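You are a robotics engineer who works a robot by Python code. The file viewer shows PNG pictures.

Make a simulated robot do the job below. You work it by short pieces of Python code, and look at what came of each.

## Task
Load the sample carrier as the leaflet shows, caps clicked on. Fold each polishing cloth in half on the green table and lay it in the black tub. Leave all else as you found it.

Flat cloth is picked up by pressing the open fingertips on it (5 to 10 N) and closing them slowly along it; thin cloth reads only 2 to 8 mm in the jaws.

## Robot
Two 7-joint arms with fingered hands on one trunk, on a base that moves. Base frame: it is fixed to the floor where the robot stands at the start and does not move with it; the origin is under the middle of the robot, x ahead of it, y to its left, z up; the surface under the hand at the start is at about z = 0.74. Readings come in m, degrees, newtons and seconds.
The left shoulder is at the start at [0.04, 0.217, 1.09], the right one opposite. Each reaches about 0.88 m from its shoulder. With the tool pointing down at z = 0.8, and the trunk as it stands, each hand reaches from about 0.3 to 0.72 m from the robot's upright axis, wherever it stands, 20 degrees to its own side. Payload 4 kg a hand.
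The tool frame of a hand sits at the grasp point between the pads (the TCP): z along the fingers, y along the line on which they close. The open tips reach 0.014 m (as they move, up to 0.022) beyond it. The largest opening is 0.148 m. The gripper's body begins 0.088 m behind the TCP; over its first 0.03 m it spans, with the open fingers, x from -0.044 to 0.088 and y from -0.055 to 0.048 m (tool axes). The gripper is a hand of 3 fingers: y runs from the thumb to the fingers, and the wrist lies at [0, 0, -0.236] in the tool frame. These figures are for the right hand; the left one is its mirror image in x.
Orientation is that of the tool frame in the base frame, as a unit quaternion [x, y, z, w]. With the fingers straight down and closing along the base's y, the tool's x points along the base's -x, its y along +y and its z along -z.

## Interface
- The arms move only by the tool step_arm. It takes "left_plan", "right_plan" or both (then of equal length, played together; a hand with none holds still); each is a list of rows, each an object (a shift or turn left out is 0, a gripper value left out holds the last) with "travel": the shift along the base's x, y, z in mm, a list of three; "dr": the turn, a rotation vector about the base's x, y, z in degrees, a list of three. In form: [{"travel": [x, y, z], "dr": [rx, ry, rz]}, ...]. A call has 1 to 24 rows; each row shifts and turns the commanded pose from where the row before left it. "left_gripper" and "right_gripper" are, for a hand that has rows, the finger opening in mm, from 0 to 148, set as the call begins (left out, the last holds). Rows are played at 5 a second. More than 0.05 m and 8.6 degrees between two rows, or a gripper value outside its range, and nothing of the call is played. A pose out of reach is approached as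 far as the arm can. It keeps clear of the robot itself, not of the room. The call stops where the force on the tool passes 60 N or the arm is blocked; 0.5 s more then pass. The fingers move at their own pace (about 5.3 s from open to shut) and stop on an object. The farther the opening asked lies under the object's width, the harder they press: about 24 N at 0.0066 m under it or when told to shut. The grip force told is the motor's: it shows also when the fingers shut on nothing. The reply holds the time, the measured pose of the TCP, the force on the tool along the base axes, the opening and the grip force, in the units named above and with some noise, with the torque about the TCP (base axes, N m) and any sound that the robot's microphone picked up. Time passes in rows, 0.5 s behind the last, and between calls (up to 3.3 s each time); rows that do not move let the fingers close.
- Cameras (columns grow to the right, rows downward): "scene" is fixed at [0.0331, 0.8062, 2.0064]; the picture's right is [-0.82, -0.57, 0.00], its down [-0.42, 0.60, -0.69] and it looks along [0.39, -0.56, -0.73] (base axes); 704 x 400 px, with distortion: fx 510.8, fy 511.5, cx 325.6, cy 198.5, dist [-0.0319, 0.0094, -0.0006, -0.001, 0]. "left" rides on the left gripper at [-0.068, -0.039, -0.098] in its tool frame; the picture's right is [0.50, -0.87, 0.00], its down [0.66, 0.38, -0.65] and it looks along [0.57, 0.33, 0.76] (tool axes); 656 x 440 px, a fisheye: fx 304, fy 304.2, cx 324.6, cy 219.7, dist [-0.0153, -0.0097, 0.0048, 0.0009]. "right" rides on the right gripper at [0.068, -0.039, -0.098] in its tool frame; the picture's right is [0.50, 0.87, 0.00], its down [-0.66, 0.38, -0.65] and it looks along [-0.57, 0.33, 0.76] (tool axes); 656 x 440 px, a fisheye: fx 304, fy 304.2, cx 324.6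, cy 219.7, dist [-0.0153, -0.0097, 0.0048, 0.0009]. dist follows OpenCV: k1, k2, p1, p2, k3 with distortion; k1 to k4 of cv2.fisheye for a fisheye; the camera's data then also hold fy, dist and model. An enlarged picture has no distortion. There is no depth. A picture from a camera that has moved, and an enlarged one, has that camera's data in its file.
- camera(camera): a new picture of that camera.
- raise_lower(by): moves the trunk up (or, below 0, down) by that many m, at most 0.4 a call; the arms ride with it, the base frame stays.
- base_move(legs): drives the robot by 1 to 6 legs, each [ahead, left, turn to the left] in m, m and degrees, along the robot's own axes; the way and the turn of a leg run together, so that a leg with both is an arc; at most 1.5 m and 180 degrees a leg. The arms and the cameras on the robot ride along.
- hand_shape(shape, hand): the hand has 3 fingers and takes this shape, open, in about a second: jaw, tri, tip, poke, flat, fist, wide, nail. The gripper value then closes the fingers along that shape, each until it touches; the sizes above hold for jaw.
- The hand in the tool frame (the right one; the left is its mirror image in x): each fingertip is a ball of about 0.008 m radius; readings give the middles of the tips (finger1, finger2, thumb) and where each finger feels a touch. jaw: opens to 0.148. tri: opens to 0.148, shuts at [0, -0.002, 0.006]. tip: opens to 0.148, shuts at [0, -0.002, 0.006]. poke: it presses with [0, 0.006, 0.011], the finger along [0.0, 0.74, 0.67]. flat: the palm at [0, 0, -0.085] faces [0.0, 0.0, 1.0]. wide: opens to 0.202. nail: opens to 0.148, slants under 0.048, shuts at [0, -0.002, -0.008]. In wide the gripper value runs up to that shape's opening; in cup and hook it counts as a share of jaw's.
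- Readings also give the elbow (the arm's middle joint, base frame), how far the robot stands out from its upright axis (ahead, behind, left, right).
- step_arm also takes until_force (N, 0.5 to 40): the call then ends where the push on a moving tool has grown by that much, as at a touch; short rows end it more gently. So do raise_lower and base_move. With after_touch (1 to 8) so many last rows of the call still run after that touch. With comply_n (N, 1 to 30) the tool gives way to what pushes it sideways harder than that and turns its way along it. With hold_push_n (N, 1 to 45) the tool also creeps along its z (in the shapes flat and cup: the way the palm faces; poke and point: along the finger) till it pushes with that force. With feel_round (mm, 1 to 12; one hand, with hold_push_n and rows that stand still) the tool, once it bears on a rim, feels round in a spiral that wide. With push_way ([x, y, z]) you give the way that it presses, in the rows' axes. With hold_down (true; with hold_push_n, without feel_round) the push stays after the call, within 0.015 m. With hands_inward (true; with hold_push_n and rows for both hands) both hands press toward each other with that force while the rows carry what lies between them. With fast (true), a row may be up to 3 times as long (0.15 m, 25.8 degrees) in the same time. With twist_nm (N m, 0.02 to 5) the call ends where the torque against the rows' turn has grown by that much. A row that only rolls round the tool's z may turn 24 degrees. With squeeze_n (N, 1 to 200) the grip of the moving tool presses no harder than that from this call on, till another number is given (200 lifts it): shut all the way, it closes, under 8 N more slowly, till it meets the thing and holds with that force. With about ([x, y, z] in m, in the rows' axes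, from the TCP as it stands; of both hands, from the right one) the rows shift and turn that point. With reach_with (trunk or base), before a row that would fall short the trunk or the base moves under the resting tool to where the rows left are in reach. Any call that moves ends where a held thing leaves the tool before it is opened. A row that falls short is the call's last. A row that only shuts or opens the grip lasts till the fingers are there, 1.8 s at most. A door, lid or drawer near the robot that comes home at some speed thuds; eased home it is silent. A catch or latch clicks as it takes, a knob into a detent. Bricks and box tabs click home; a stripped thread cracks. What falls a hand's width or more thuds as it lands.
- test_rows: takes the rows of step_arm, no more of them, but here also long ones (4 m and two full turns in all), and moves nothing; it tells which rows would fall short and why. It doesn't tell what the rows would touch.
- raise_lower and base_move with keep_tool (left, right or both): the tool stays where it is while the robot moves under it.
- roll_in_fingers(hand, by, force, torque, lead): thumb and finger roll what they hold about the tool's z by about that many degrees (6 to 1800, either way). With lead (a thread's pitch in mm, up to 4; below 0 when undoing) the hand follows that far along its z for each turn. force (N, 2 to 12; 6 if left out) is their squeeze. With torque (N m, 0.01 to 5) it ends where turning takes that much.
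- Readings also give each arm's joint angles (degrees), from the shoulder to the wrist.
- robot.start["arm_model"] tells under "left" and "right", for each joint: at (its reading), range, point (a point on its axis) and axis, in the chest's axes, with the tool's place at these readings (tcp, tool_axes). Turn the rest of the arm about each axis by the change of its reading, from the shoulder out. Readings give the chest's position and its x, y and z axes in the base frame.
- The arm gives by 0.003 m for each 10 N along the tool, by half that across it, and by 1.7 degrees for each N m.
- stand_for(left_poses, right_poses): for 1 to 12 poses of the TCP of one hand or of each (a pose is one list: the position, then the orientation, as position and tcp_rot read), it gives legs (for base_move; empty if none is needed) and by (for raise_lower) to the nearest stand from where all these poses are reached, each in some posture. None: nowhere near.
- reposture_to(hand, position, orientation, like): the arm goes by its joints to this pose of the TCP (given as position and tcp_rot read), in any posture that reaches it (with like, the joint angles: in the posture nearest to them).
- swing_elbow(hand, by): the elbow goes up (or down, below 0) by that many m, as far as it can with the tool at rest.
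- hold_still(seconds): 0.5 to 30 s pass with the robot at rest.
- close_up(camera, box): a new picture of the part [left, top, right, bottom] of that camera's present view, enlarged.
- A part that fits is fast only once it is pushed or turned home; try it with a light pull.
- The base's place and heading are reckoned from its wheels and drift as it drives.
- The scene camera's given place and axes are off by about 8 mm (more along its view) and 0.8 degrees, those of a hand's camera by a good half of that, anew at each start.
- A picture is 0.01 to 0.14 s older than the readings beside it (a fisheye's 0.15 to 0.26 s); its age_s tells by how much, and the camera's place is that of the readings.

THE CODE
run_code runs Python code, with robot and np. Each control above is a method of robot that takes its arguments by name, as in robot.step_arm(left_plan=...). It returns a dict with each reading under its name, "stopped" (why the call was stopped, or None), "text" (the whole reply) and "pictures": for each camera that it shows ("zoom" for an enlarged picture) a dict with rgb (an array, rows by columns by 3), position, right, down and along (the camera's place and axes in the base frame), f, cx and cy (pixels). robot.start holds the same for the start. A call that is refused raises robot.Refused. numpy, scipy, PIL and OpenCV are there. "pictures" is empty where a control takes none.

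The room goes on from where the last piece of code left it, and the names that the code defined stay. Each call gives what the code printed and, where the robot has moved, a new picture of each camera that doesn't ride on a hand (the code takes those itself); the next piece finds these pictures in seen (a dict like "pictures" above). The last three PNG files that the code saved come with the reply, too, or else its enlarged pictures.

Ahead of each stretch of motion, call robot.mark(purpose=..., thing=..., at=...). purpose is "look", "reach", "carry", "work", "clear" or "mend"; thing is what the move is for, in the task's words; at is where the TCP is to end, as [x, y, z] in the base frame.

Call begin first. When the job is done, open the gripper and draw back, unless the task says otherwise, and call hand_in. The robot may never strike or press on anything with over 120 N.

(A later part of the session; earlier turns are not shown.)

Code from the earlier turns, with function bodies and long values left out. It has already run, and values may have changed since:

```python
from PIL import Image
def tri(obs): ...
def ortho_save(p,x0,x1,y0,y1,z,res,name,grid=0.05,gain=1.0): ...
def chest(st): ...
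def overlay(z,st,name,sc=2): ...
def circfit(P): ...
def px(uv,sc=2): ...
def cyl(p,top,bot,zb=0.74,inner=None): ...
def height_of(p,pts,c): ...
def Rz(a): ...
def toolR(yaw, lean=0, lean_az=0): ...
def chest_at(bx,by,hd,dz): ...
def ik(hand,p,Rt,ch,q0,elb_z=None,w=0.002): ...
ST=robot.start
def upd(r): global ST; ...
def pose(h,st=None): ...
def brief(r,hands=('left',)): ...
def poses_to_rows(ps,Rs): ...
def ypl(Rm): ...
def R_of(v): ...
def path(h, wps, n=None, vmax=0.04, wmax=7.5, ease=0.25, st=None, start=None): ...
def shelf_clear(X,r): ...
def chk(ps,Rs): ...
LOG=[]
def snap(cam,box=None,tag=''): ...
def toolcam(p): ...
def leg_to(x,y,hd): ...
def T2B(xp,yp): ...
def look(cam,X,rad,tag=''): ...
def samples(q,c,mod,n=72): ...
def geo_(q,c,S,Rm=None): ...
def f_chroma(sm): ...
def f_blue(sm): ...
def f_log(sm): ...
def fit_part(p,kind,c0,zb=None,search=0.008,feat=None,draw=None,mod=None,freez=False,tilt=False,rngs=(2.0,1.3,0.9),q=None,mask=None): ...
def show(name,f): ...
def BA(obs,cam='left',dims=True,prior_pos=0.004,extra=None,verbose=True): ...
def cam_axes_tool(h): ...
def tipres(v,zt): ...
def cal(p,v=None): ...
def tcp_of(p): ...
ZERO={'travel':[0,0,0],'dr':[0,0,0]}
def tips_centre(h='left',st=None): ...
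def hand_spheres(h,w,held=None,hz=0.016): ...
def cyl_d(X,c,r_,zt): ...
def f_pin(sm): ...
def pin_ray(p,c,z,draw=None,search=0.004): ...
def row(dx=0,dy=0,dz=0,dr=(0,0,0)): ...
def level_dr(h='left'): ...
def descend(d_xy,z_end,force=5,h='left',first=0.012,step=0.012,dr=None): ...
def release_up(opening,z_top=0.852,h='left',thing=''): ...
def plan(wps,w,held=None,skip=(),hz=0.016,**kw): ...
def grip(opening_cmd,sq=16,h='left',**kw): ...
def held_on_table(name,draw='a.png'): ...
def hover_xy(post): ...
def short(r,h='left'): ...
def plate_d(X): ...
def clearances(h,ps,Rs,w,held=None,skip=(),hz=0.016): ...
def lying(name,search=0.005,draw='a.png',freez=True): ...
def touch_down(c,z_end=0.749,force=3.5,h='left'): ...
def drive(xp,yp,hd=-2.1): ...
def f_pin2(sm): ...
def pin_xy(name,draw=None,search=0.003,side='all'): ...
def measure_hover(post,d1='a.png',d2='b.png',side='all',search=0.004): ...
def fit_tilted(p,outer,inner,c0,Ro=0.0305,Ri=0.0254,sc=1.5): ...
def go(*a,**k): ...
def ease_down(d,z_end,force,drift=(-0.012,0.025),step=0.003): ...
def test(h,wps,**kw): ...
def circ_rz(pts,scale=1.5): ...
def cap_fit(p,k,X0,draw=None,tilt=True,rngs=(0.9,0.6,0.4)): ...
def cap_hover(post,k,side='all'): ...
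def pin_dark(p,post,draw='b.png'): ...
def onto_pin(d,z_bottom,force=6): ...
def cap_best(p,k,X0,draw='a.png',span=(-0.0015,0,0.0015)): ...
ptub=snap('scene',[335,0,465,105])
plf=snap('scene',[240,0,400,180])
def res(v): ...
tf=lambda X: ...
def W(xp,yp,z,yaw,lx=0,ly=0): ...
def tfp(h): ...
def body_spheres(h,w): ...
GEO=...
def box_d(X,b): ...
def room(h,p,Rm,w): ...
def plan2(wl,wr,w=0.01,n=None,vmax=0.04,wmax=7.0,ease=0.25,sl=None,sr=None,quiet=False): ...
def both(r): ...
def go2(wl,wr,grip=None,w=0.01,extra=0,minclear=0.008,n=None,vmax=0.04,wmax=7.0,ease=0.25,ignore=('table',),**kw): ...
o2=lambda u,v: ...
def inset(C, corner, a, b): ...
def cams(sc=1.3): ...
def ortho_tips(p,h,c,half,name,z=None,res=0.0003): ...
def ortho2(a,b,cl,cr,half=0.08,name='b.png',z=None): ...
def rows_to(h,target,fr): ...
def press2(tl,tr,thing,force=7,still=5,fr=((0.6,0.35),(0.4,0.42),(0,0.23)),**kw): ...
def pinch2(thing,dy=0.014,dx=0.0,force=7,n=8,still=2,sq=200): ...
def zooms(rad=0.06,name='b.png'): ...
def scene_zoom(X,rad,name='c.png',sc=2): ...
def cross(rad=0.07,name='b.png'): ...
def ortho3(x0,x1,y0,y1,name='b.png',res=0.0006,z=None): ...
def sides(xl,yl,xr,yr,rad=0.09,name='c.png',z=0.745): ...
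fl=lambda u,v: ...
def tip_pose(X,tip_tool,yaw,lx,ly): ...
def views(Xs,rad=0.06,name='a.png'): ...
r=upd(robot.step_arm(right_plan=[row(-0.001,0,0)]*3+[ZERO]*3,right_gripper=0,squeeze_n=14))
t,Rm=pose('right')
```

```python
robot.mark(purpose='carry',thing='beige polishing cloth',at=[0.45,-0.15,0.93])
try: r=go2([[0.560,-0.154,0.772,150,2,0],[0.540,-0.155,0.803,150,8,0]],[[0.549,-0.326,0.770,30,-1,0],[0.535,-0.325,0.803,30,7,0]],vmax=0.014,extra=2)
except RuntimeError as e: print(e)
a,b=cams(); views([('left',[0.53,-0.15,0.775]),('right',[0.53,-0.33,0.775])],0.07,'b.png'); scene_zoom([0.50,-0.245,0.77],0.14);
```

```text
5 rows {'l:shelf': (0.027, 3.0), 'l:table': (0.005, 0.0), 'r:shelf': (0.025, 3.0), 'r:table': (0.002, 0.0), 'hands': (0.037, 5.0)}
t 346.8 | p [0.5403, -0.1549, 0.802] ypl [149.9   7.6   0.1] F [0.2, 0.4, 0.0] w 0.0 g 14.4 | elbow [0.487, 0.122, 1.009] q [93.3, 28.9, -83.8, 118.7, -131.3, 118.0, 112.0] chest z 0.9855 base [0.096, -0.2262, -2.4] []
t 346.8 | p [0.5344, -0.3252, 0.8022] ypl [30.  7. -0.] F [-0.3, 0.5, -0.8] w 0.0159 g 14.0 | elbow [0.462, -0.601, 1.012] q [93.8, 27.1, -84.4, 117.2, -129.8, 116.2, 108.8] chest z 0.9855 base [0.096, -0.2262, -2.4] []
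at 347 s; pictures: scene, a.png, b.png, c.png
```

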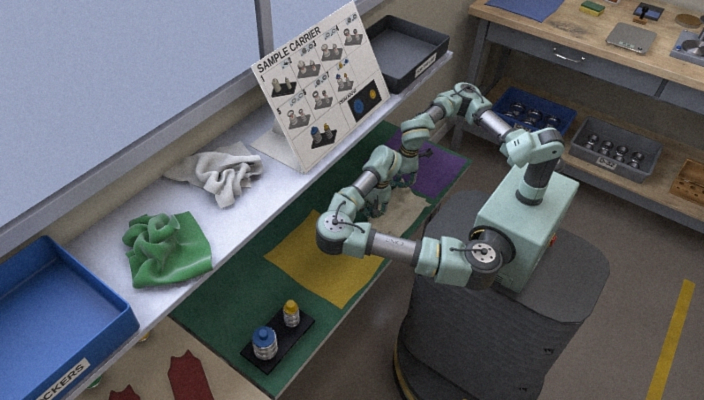

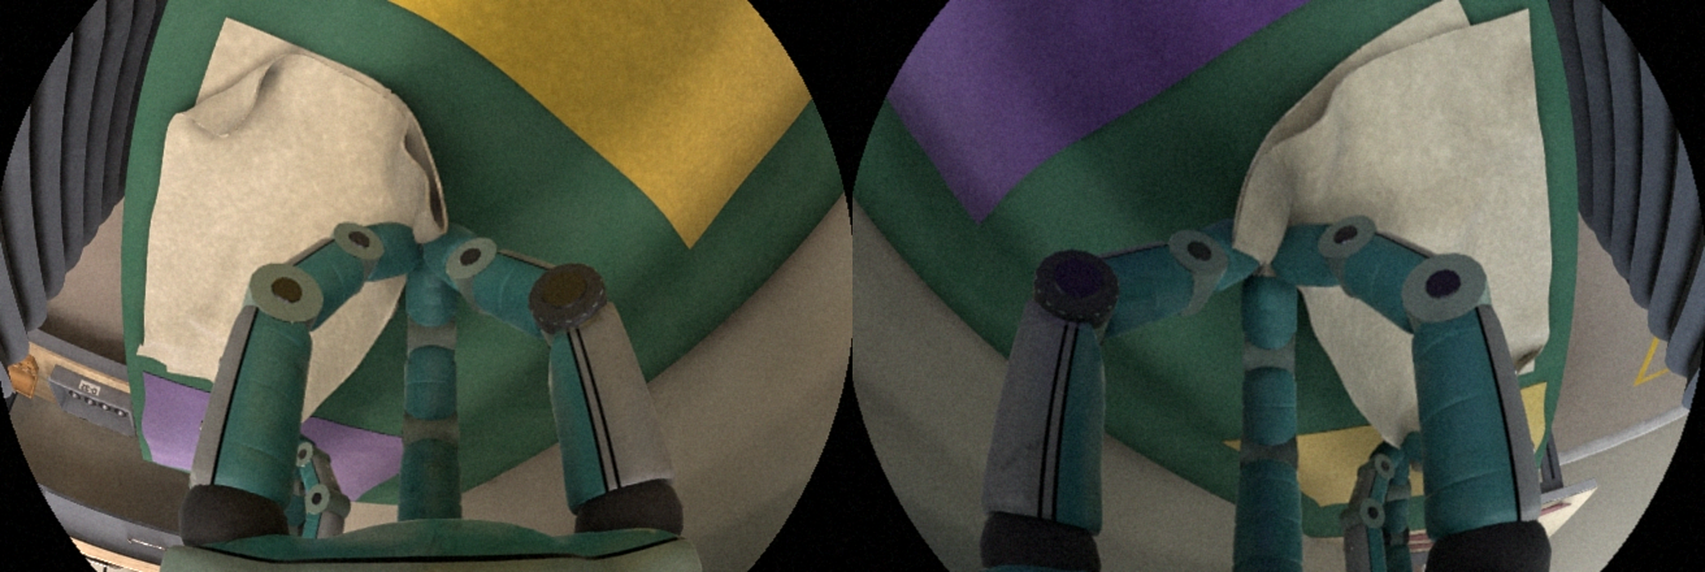

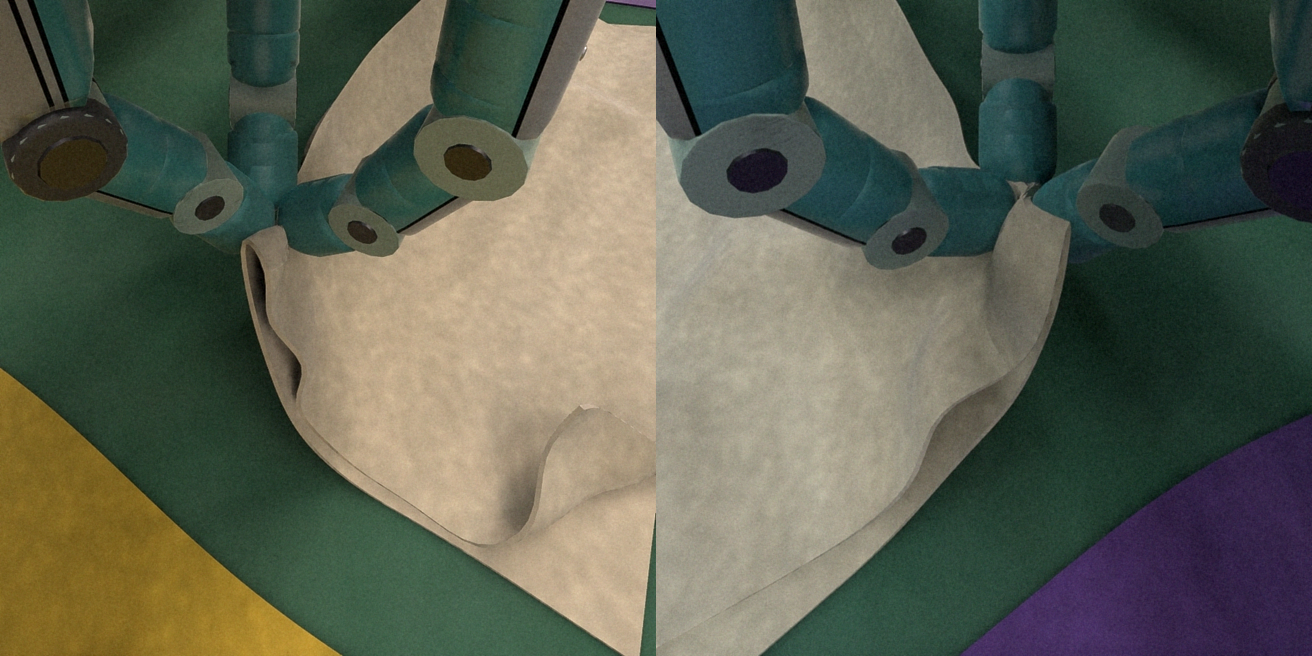

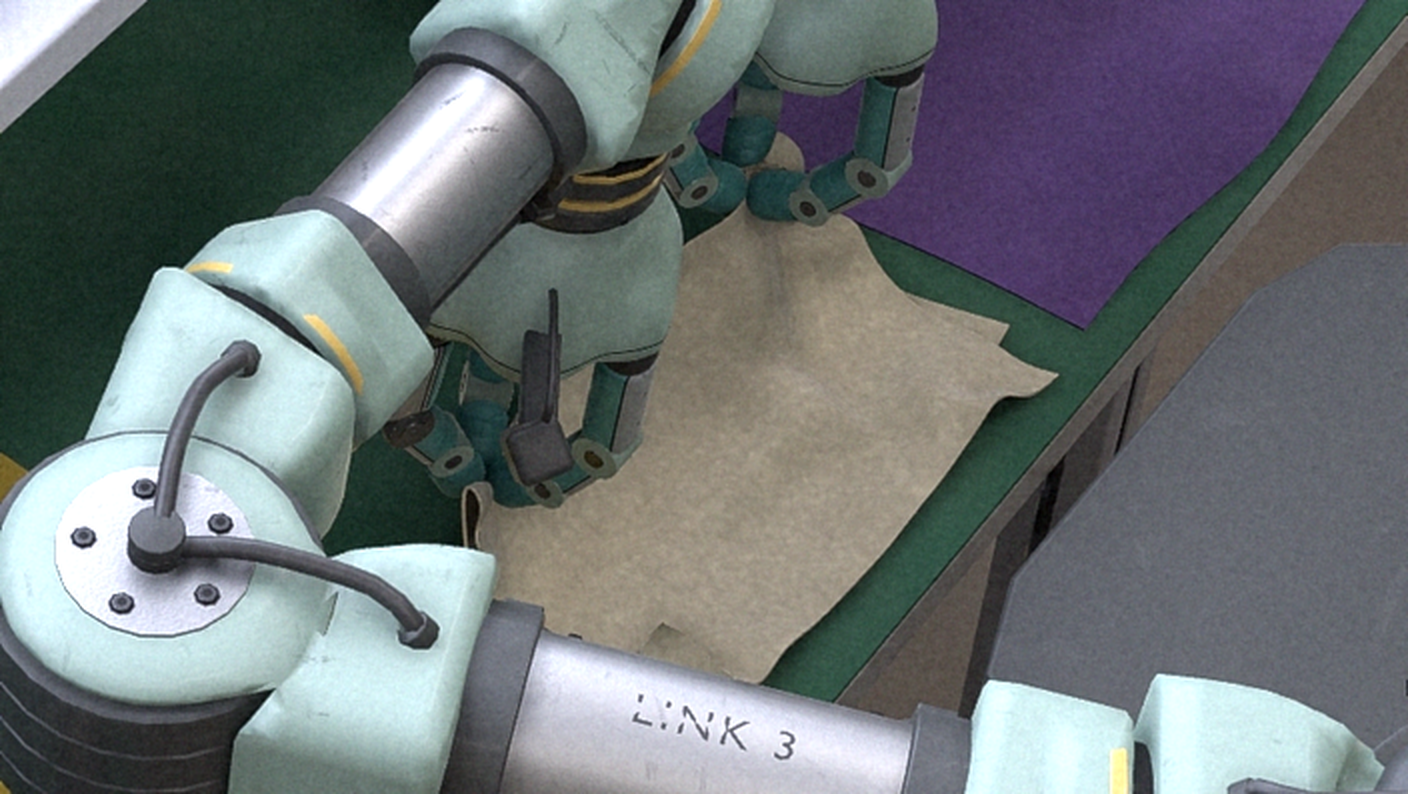

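```python
try: r=go2([[0.510,-0.155,0.845,150,11,0],[0.485,-0.155,0.89,150,12,0],[0.475,-0.155,0.935,150,12,0]],[[0.508,-0.324,0.845,30,11,0],[0.483,-0.324,0.89,30,12,0],[0.473,-0.324,0.935,30,12,0]],vmax=0.025,extra=2)
except RuntimeError as e: print(e)
a,b=cams(); views([('left',[0.47,-0.17,0.84]),('right',[0.47,-0.31,0.84])],0.10,'b.png'); scene_zoom([0.47,-0.245,0.85],0.16);
```

```text
9 rows {'l:shelf': (0.034, 0.0), 'r:shelf': (0.032, 0.0), 'hands': (0.036, 2.5)}
t 349.0 | p [0.4747, -0.1553, 0.9357] ypl [150.3  11.9  -0.2] F [0.3, 0.8, 0.4] w 0.0 g 14.1 | elbow [0.47, 0.113, 1.104] q [108.8, 27.1, -72.5, 125.4, -119.8, 129.8, 116.8] chest z 0.9855 base [0.096, -0.2262, -2.4] []
t 349.0 | p [0.4727, -0.3241, 0.9346] ypl [30.1 11.9 -0.2] F [-0.1, 0.4, -1.5] w 0.0159 g 14.1 | elbow [0.4439, -0.595, 1.107] q [109.3, 26.0, -73.8, 124.1, -119.0, 127.5, 113.0] chest z 0.9855 base [0.096, -0.2262, -2.4] []
at 353 s; pictures: scene, a.png, b.png, c.png
```

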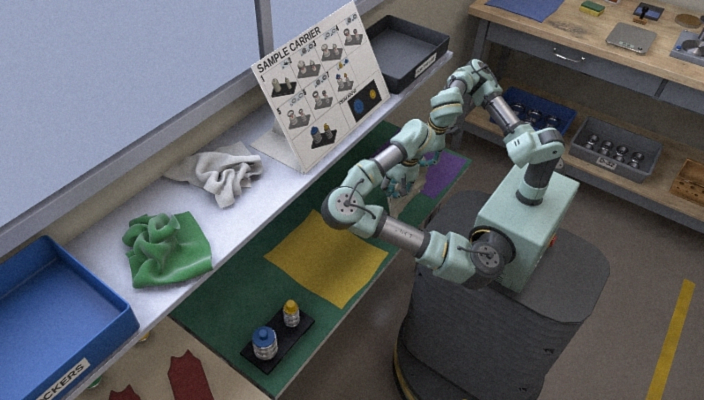

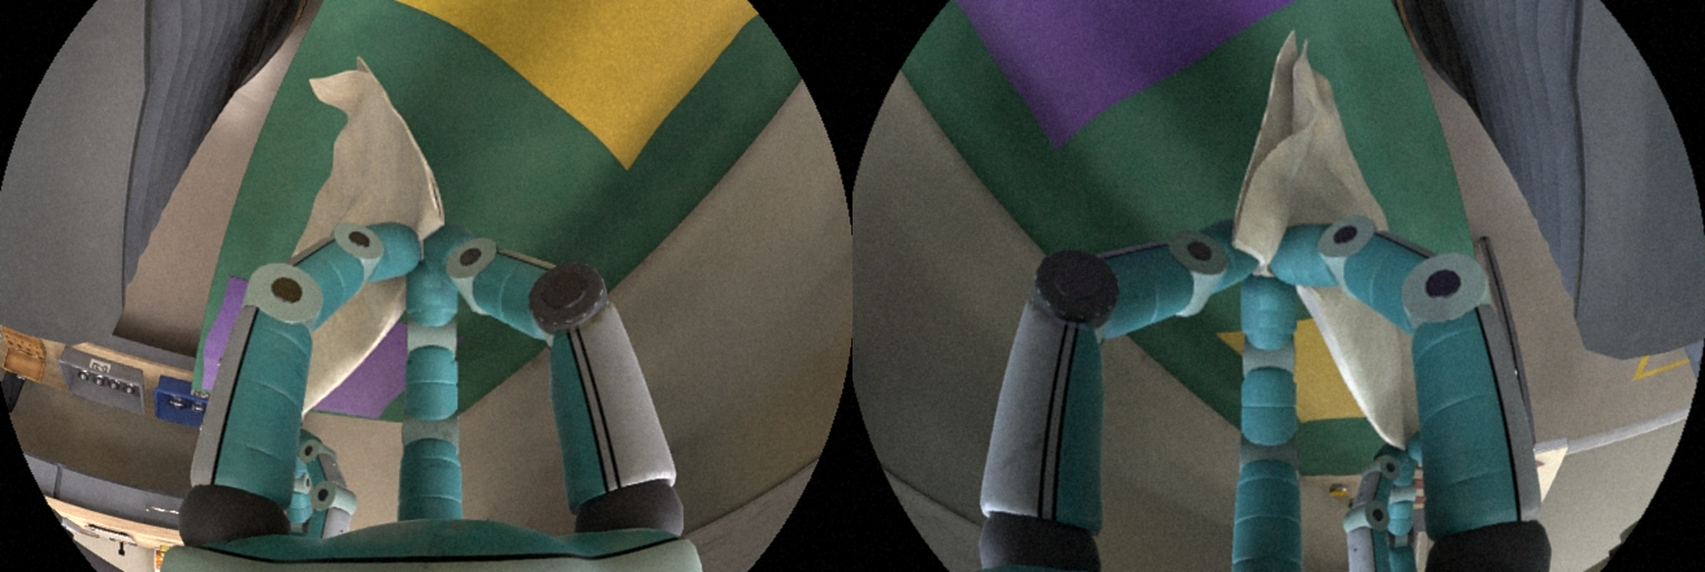

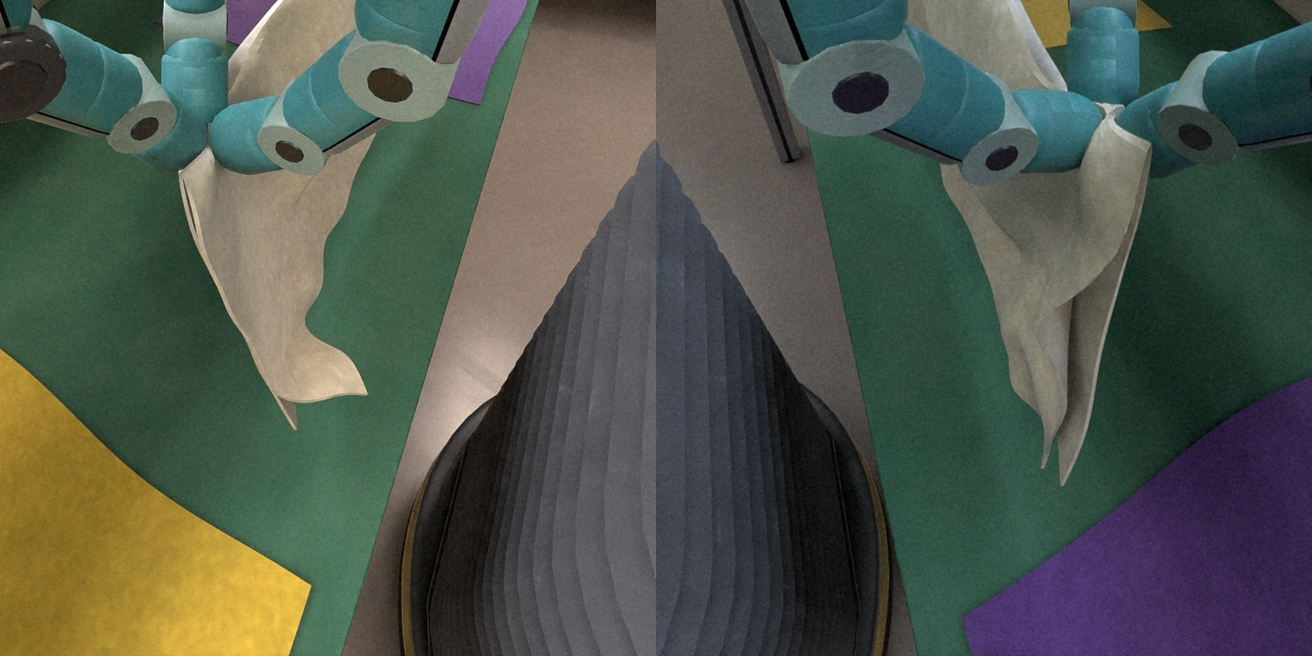

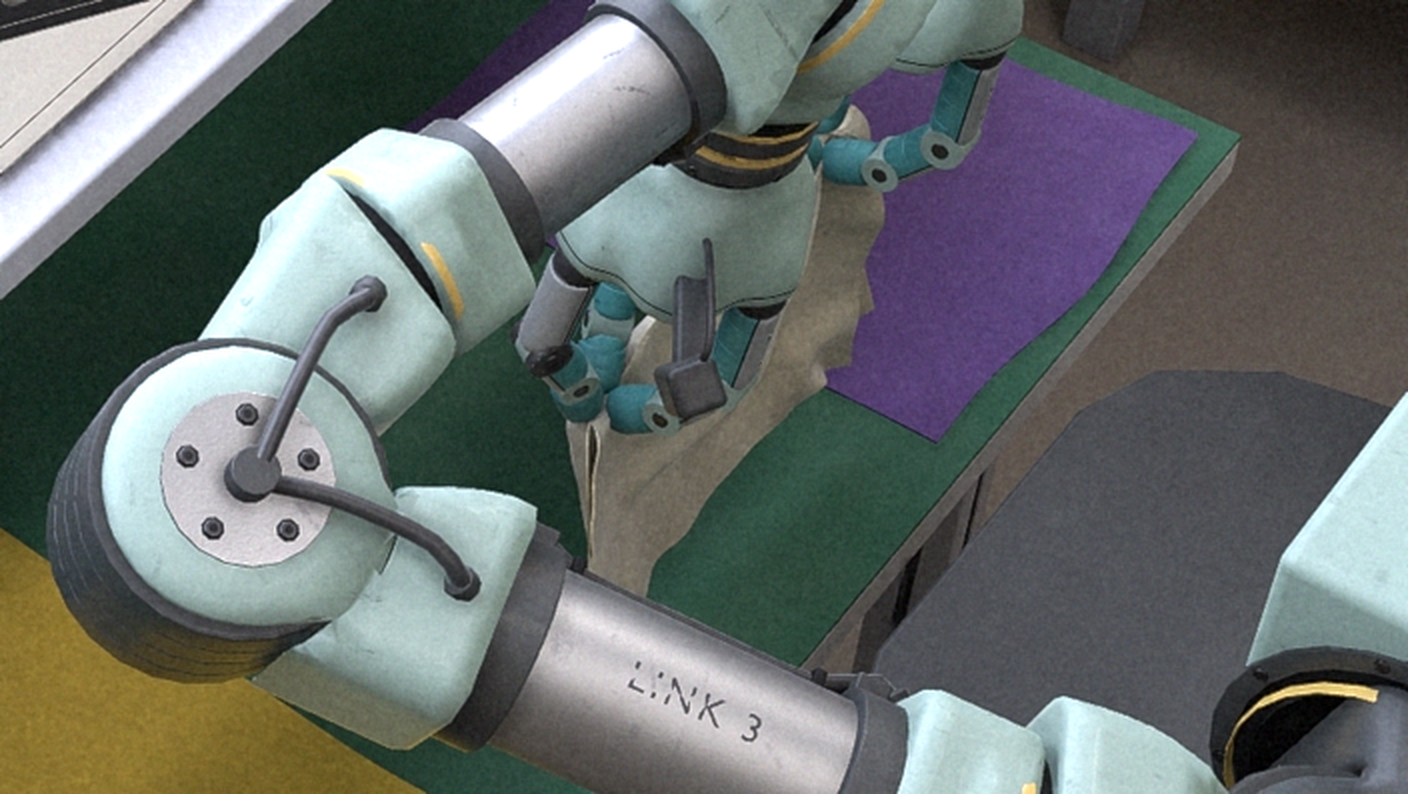

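```python
robot.mark(purpose='carry',thing='beige polishing cloth',at=[*T2B(0.665,-0.415),1.13])
r=upd(robot.raise_lower(by=0.345)); both(r); assert not r['stopped']
r=drive(0.105,-0.497); assert not r['stopped']; short(r,'right')
a,b=cams(); scene_zoom([0.62,-0.5,1.22],0.25);
```

```text
t 357.9 | p [0.4755, -0.1543, 1.2788] ypl [150.3  11.9  -0.2] F [0.3, -0.3, 0.7] w 0.0 g 13.7 | elbow [0.469, 0.114, 1.448] q [109.0, 27.3, -72.7, 125.7, -119.3, 129.3, 117.2] chest z 1.3289 base [0.096, -0.2262, -2.4] []
t 357.9 | p [0.4729, -0.3243, 1.2785] ypl [30.1 11.9 -0.2] F [0.0, 0.2, -1.0] w 0.0159 g 14.1 | elbow [0.443, -0.595, 1.451] q [109.4, 26.1, -73.7, 124.3, -118.9, 127.5, 113.2] chest z 1.3289 base [0.096, -0.2262, -2.4] []
leg [0.0015, -0.2745, 0.3]
t 360.8 | p [0.4651, -0.429, 1.2798] ypl [150.4  12.4   0.1] F [0.0, 0.9, 0.8] w 0.0 g 14.1 | elbow [0.458, -0.159, 1.45] q [109.2, 27.0, -72.7, 125.7, -119.5, 129.4, 117.4] chest z 1.3289 base [0.0934, -0.5026, -2.2] []
t 360.8 | p [0.4636, -0.598, 1.2791] ypl [30.2 12.  -0.1] F [0.2, 0.6, -1.5] w 0.0159 g 14.2 | elbow [0.435, -0.867, 1.451] q [109.5, 26.1, -73.7, 124.2, -118.8, 127.6, 113.1] chest z 1.3289 base [0.0934, -0.5026, -2.2] []
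at 363 s; pictures: scene, a.png, c.png
```

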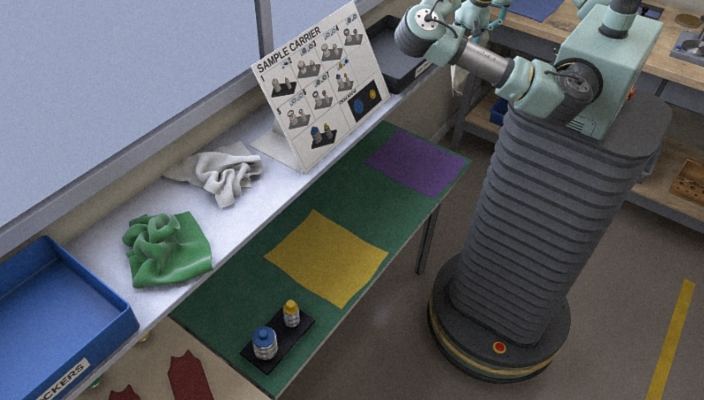

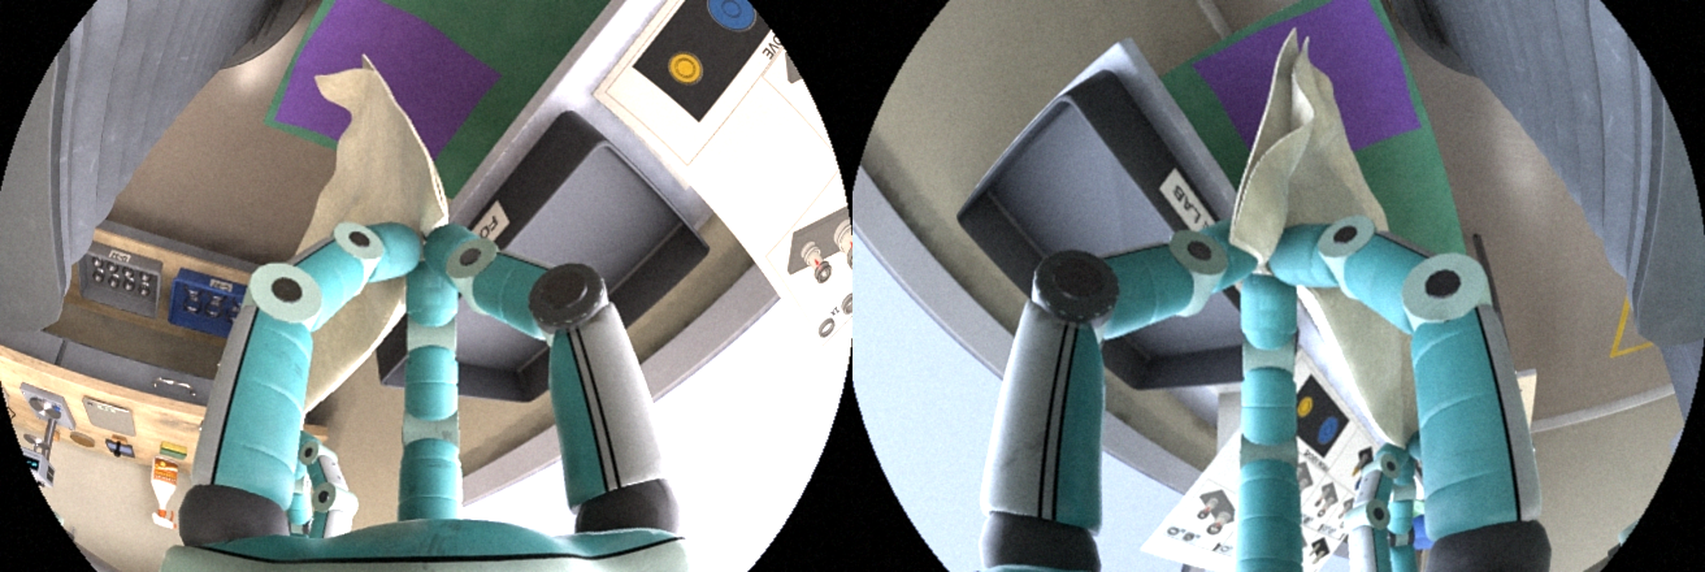

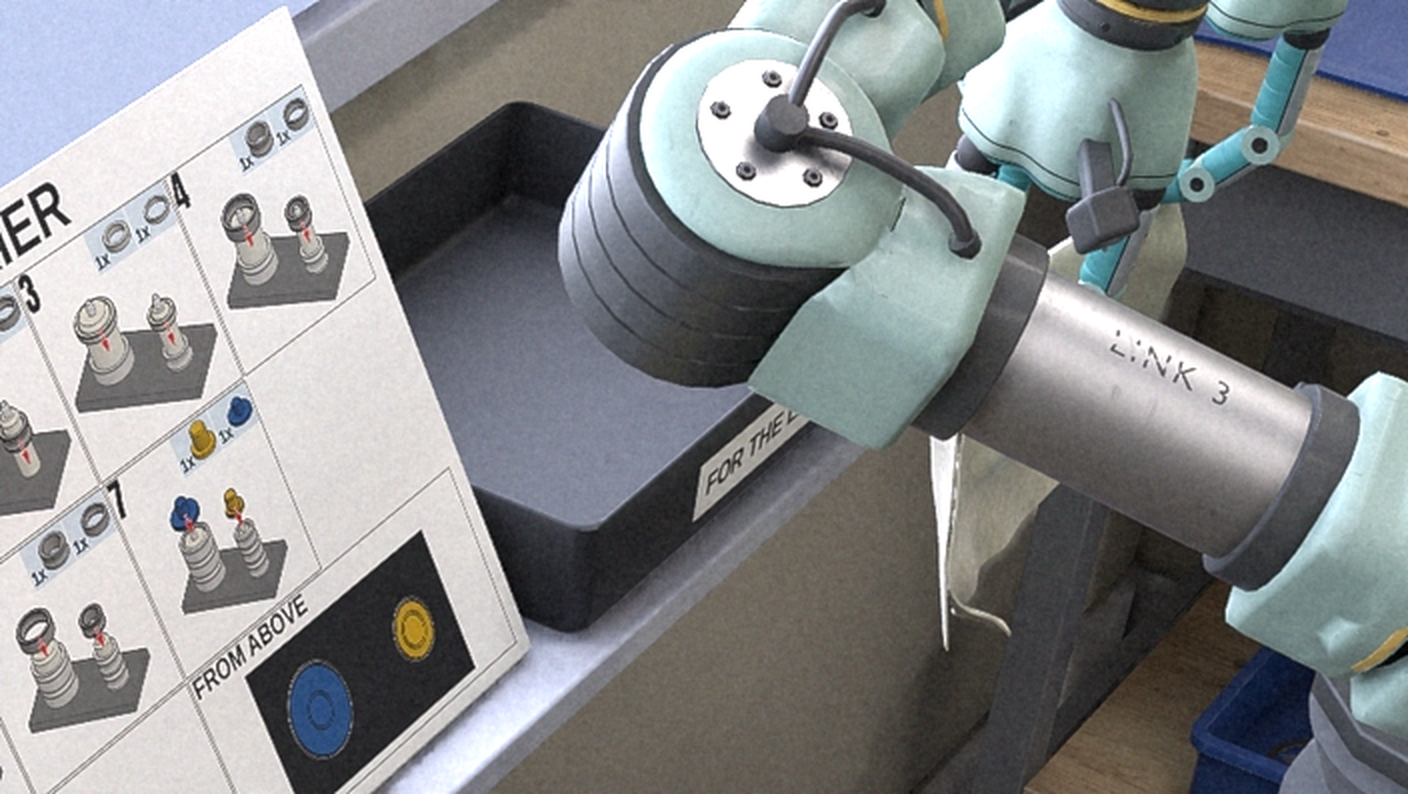

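```python
A_=cal(a); B_=b; S1=cal(ptub); S2=cal(plf); L=lambda u,v: px((u,v),1.3); Rr=lambda u,v: px((u-853,v),1.3)
for n_,obs in [('rim NL',[(A_,L(603,142)),(S1,px((693,599)))]),('rim NR',[(A_,L(382,384)),(B_,Rr(1062,97)),(S1,px((1079,272)))]),('rim FR',[(A_,L(545,402)),(B_,Rr(958,216)),(S1,px((614,113)))]),('rim FL',[(A_,L(709,250)),(B_,Rr(1135,389))]),
               ('bottom NL',[(A_,L(565,111)),(S1,px((678,715)))]),('leaf foot',[(A_,L(595,96)),(S2,px((1014,432)))]),('leaf top',[(B_,Rr(1140,551)),(S2,px((849,3)))]),('shelf corner',[(B_,Rr(1129,41)),(S1,px((1100,397)))])]:
    X,e=tri(obs); print(n_,tf(X)[0],np.round(e,4))
print(tfp('left'),tfp('right'))
for z_ in (1.11,1.165):
    ia=ortho_save(A_,0.52,0.92,-0.75,-0.28,z_,0.0007,'a.png',gain=1.0); ib=ortho_save(B_,0.52,0.92,-0.75,-0.28,z_,0.0007,'a.png',gain=1.0)
    Image.fromarray(np.concatenate([ia,ib],1)).save('a.png' if z_<1.12 else 'b.png')
```

```text
rim NL [ 0.6132 -0.3444  1.1605] [0.0013 0.0013]
rim NR [ 0.6219 -0.6738  1.1561] [0.0034 0.0029 0.003 ]
rim FR [ 0.8678 -0.6643  1.159 ] [0.0172 0.0097 0.0093]
rim FL [ 0.8666 -0.3404  1.1539] [0.0025 0.0025]
bottom NL [ 0.6136 -0.346   1.1045] [0.0016 0.0016]
leaf foot [ 0.6218 -0.3194  1.1067] [0.001 0.001]
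leaf top [ 0.7755 -0.3204  1.3673] [0.0038 0.0038]
shelf corner [ 0.5972 -0.6819  1.0972] [0.0035 0.0035]
[ 0.4805 -0.4117  1.2798] [ 0.4852 -0.5806  1.2791]
at 363 s; pictures: a.png, b.png
```

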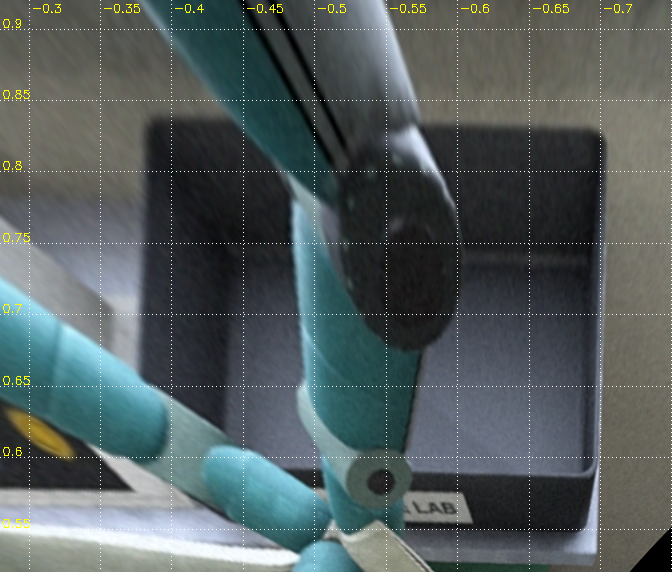

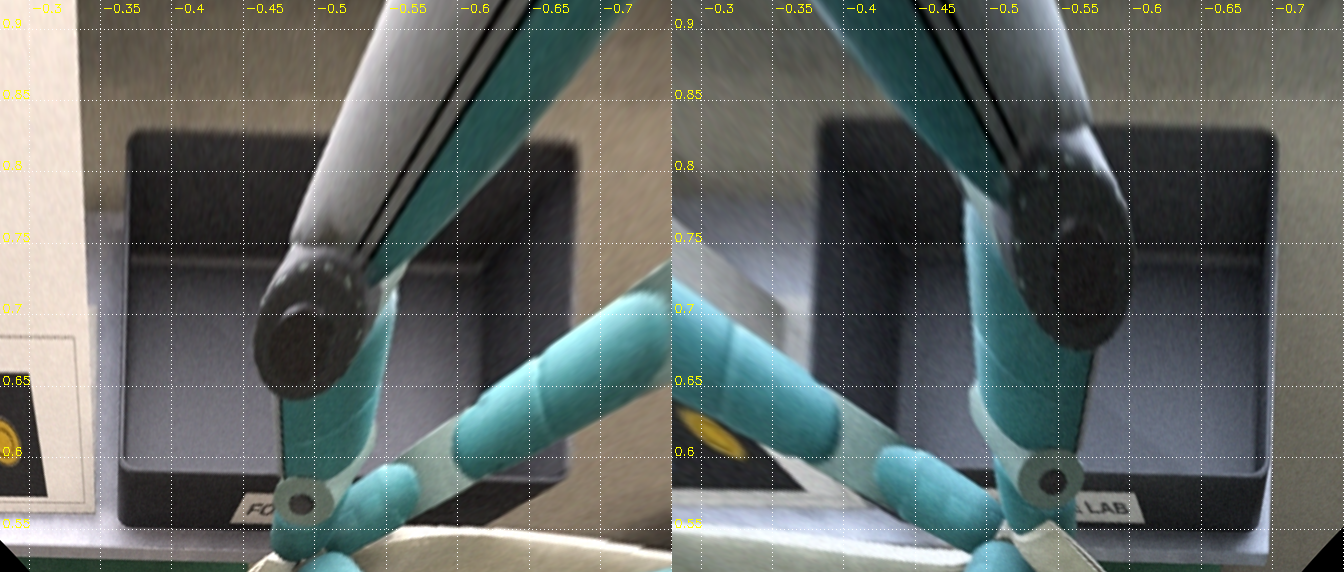

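```python
sc_=[l for l in LOG if l['cam']=='scene'][-1]
X,e=tri([(A_,L(358,57)),(cal(sc_),px((947,650)))]); print('bottom corner',tf(X),e)
X,e=tri([(A_,L(309,80)),(cal(sc_),px((1011,635)))]); print('dog ear',tf(X),e)
GEO.update(tub=(0.614,0.865,-0.672,-0.343),rim=1.158,floor=1.107,leaf=(0.620,1.105,0.776,1.367,-0.319),shelf=(0.586,0.89,-0.685,0.6,1.084,1.105))
def lay_wps(yl,yr,pts,lyl=5,lyr=2):
    return [W(x,yl,z,150,ln,lyl*k) for x,z,ln,k in pts],[W(x,yr,z,30,ln,lyr*k) for x,z,ln,k in pts]
over=[(0.54,1.325,17,0.3),(0.63,1.345,22,0.7),(0.74,1.335,26,1),(0.822,1.292,27,1)]
wl,wr=lay_wps(-0.423,-0.592,over)
rl,rr,c=plan2(wl,wr,vmax=0.032); print(robot.test_rows(left_plan=rl,right_plan=rr)['text'][:300])
down=[(0.812,1.262,25,1),(0.775,1.222,20,1),(0.735,1.182,14,1),(0.700,1.147,8,1)]
wl2,wr2=lay_wps(-0.423,-0.592,down)
rl2,rr2,c=plan2(wl2,wr2,vmax=0.02,sl=wl[-1],sr=wr[-1])
rl2,rr2,c=plan2(wl+wl2,wr+wr2,vmax=0.04); print(robot.test_rows(left_plan=rl2,right_plan=rr2)['text'][:300])
```

```text
bottom corner [[ 0.4506 -0.3848  1.1453]] [np.float64(0.0015182082949723092), np.float64(0.0015182082949722917)]
dog ear [[ 0.4321 -0.4074  1.1491]] [np.float64(0.0014619305952470226), np.float64(0.0014619305952469565)]
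16 rows {'l:wall': (0.039, 16.0), 'l:leaflet': (0.038, 16.0), 'r:wall': (0.039, 16.0), 'hands': (0.034, 10.5)}
every row is in reach
left fingertips at the last pose, as now bent (base frame): [[0.799, -0.452, 1.281], [0.811, -0.455, 1.287], [0.812, -0.444, 1.288]]
right fingertips at the last pose, as now bent (base frame): [[0.792, -0.619, 1.286], [0.804, -0.612, 1.293], [0.806, -0.629, 1.291]]
13 rows {'l:shelf': (0.025, 13.0), 'l:wall': (0.039, 0.0), 'l:tub': (0.017, 13.0), 'l:leaflet': (0.033, 3.0), 'r:shelf': (0.025, 13.0), 'r:wall': (0.039, 0.0), 'r:tub': (0.017, 13.0), 'hands': (0.035, 13.0)}
19 rows {'l:shelf': (0.025, 19.0), 'l:wall': (0.039, 12.0), 'l:tub': (0.017, 19.0), 'l:leaflet': (0.033, 13.0), 'r:shelf': (0.025, 19.0), 'r:wall': (0.039, 12.0), 'r:tub': (0.017, 19.0), 'hands': (0.034, 8.5)}
every row is in reach
left fingertips at the last pose, as now bent (base frame): [[0.674, -0.448, 1.138], [0.688, -0.45, 1.141], [0.688, -0.44, 1.141]]
right fingertips at the last pose, as now bent (base frame): [[0.668, -0.614, 1.144], [0.682, -0.607, 1.146], [0.683, -0.624, 1.144]]
at 367 s; pictures: scene
```

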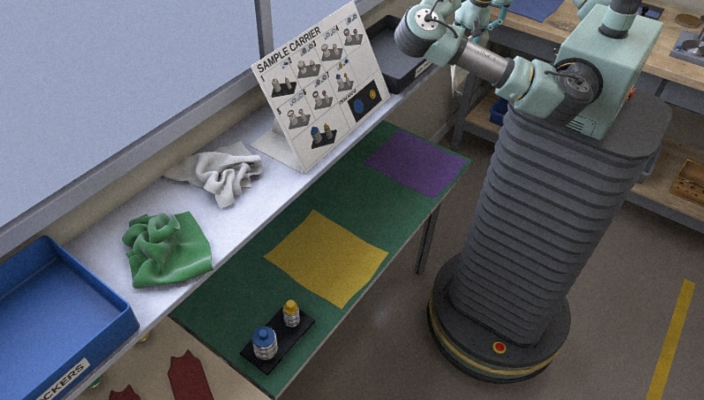

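```python
over=[(0.54,1.318,17,0.3),(0.63,1.335,22,0.7),(0.745,1.322,26,1),(0.832,1.280,28,1)]
wl,wr=lay_wps(-0.423,-0.592,over)
try: r=go2(wl,wr,vmax=0.032,extra=3)
except RuntimeError as e: print(e)
a,b=cams(); views([('left',[*T2B(0.82,-0.42),1.16]),('right',[*T2B(0.82,-0.60),1.16])],0.10,'b.png'); scene_zoom([0.75,-0.5,1.2],0.2);
```

```text
16 rows {'l:wall': (0.03, 16.0), 'l:leaflet': (0.029, 16.0), 'r:wall': (0.03, 16.0), 'hands': (0.034, 10.0)}
t 375.6 | p [0.8154, -0.4521, 1.2795] ypl [150.1  28.1   4.8] F [0.8, 0.5, 1.1] w 0.0 g 13.7 | elbow [0.488, -0.292, 1.433] q [106.6, 5.9, -91.7, 49.7, -132.6, 101.4, 74.5] chest z 1.3289 base [0.0934, -0.5024, -2.2] []
t 375.6 | p [0.809, -0.6191, 1.2805] ypl [30.3 27.7  1.8] F [-0.2, 0.5, -2.5] w 0.0159 g 14.1 | elbow [0.471, -0.782, 1.422] q [104.3, 12.4, -85.5, 54.8, -129.8, 98.1, 70.6] chest z 1.3289 base [0.0934, -0.5024, -2.2] []
at 376 s; pictures: scene, a.png, b.png, c.png
```

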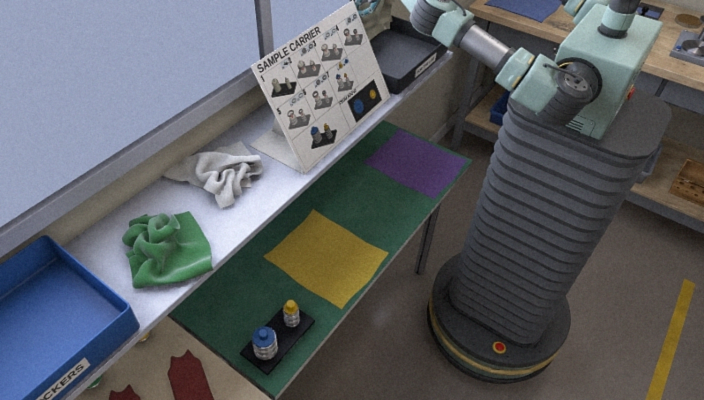

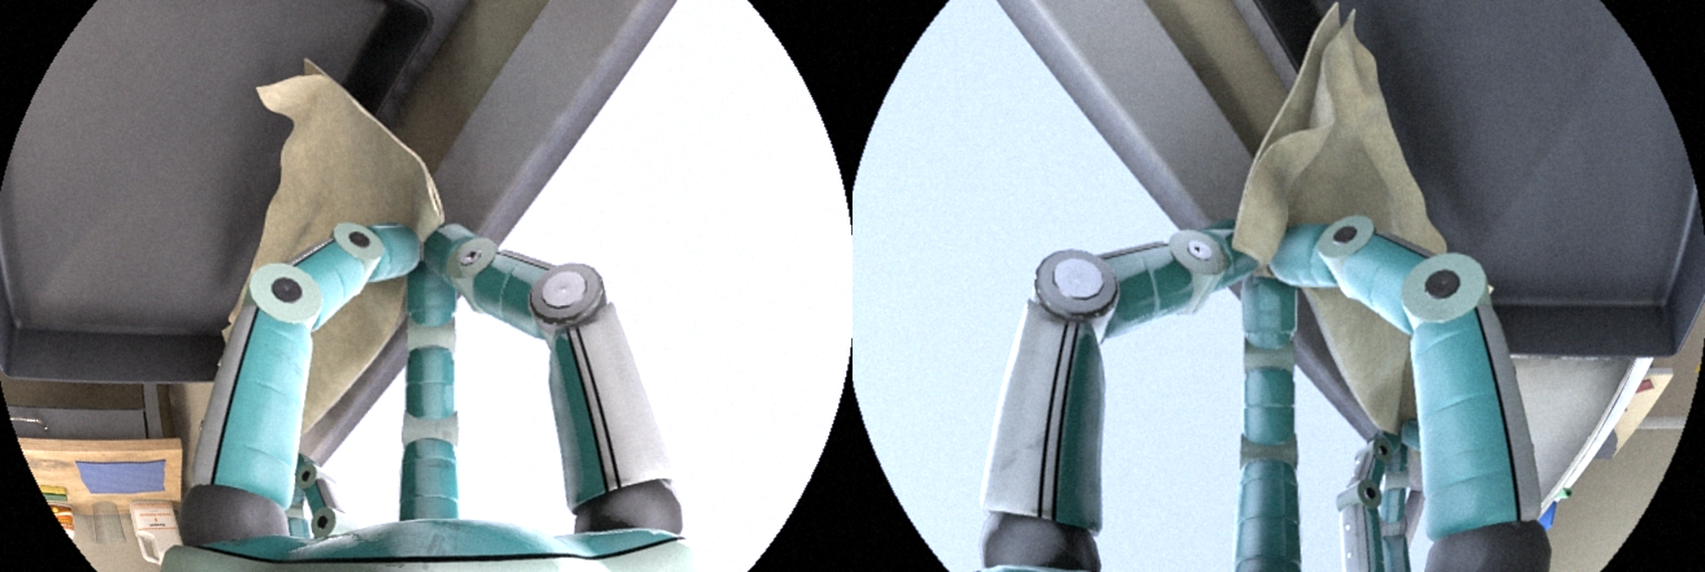

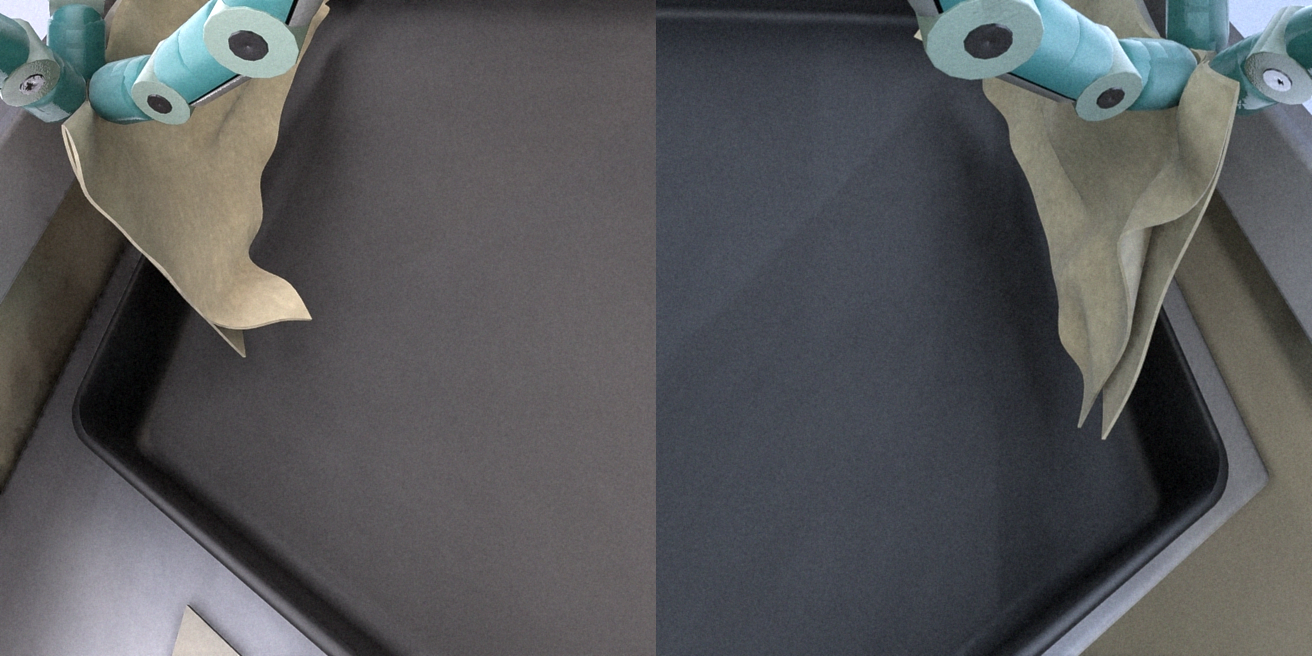

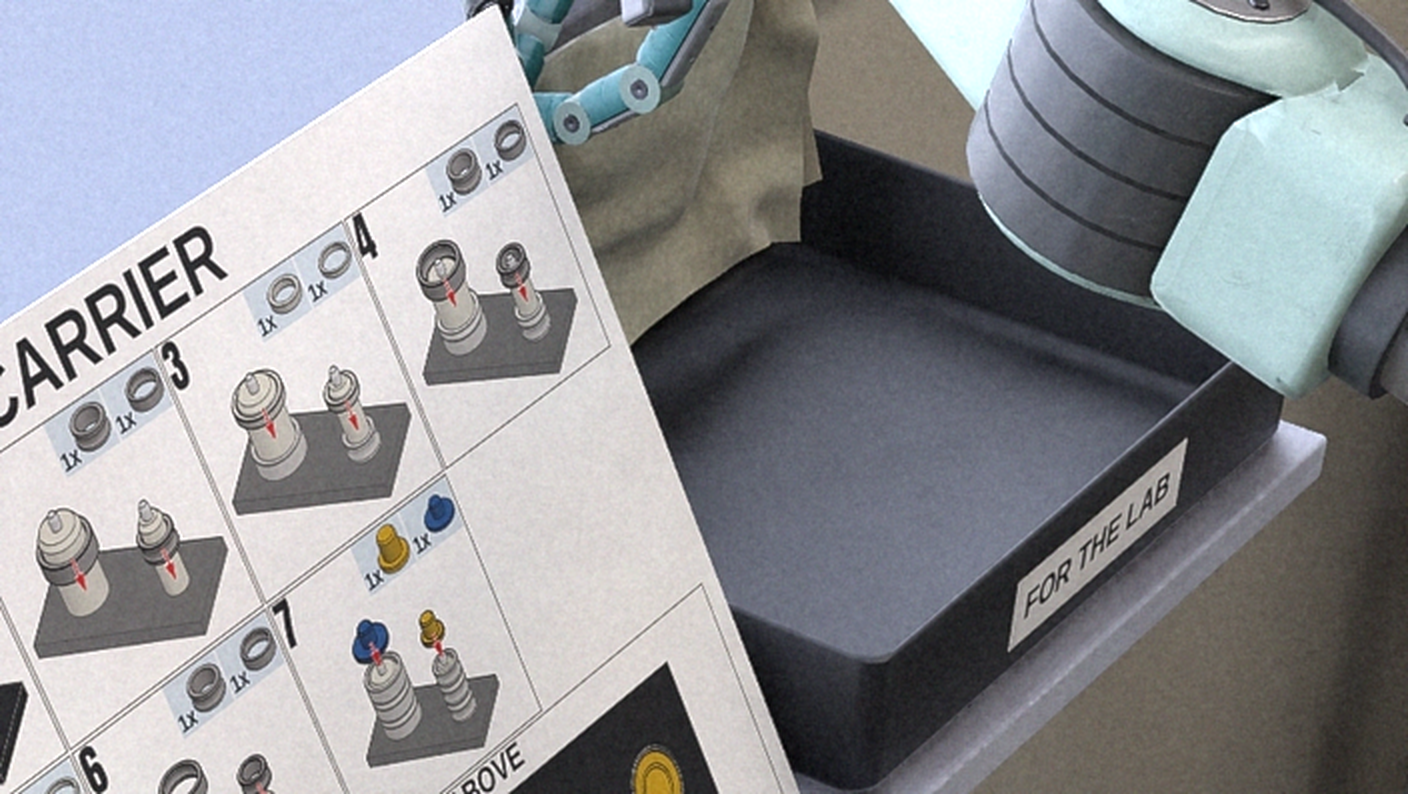

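```python
down=[(0.833,1.258,28,1),(0.820,1.241,26,1),(0.792,1.226,23,1)]
wl,wr=lay_wps(-0.423,-0.592,down)
try: r=go2(wl,wr,vmax=0.015,extra=1)
except RuntimeError as e: print(e)
views([('left',[*T2B(0.80,-0.42),1.14]),('right',[*T2B(0.80,-0.60),1.14])],0.09,'b.png'); scene_zoom([0.75,-0.5,1.17],0.18);
```

```text
7 rows {'l:wall': (0.029, 2.0), 'l:leaflet': (0.023, 3.0), 'r:wall': (0.029, 2.0), 'hands': (0.033, 0.5)}
t 377.7 | p [0.7755, -0.4519, 1.2263] ypl [149.9  22.6   4.9] F [0.6, 0.3, 1.5] w 0.0 g 14.0 | elbow [0.493, -0.264, 1.413] q [103.4, 10.4, -92.8, 62.6, -132.3, 104.3, 81.3] chest z 1.3289 base [0.0934, -0.5024, -2.2] []
t 377.7 | p [0.7695, -0.6214, 1.2255] ypl [29.6 23.1  2.2] F [0.0, 0.6, -1.7] w 0.0159 g 14.2 | elbow [0.469, -0.817, 1.395] q [100.2, 18.0, -86.2, 68.6, -130.3, 99.8, 78.8] chest z 1.3289 base [0.0934, -0.5024, -2.2] []
at 379 s; pictures: scene, b.png, c.png
```

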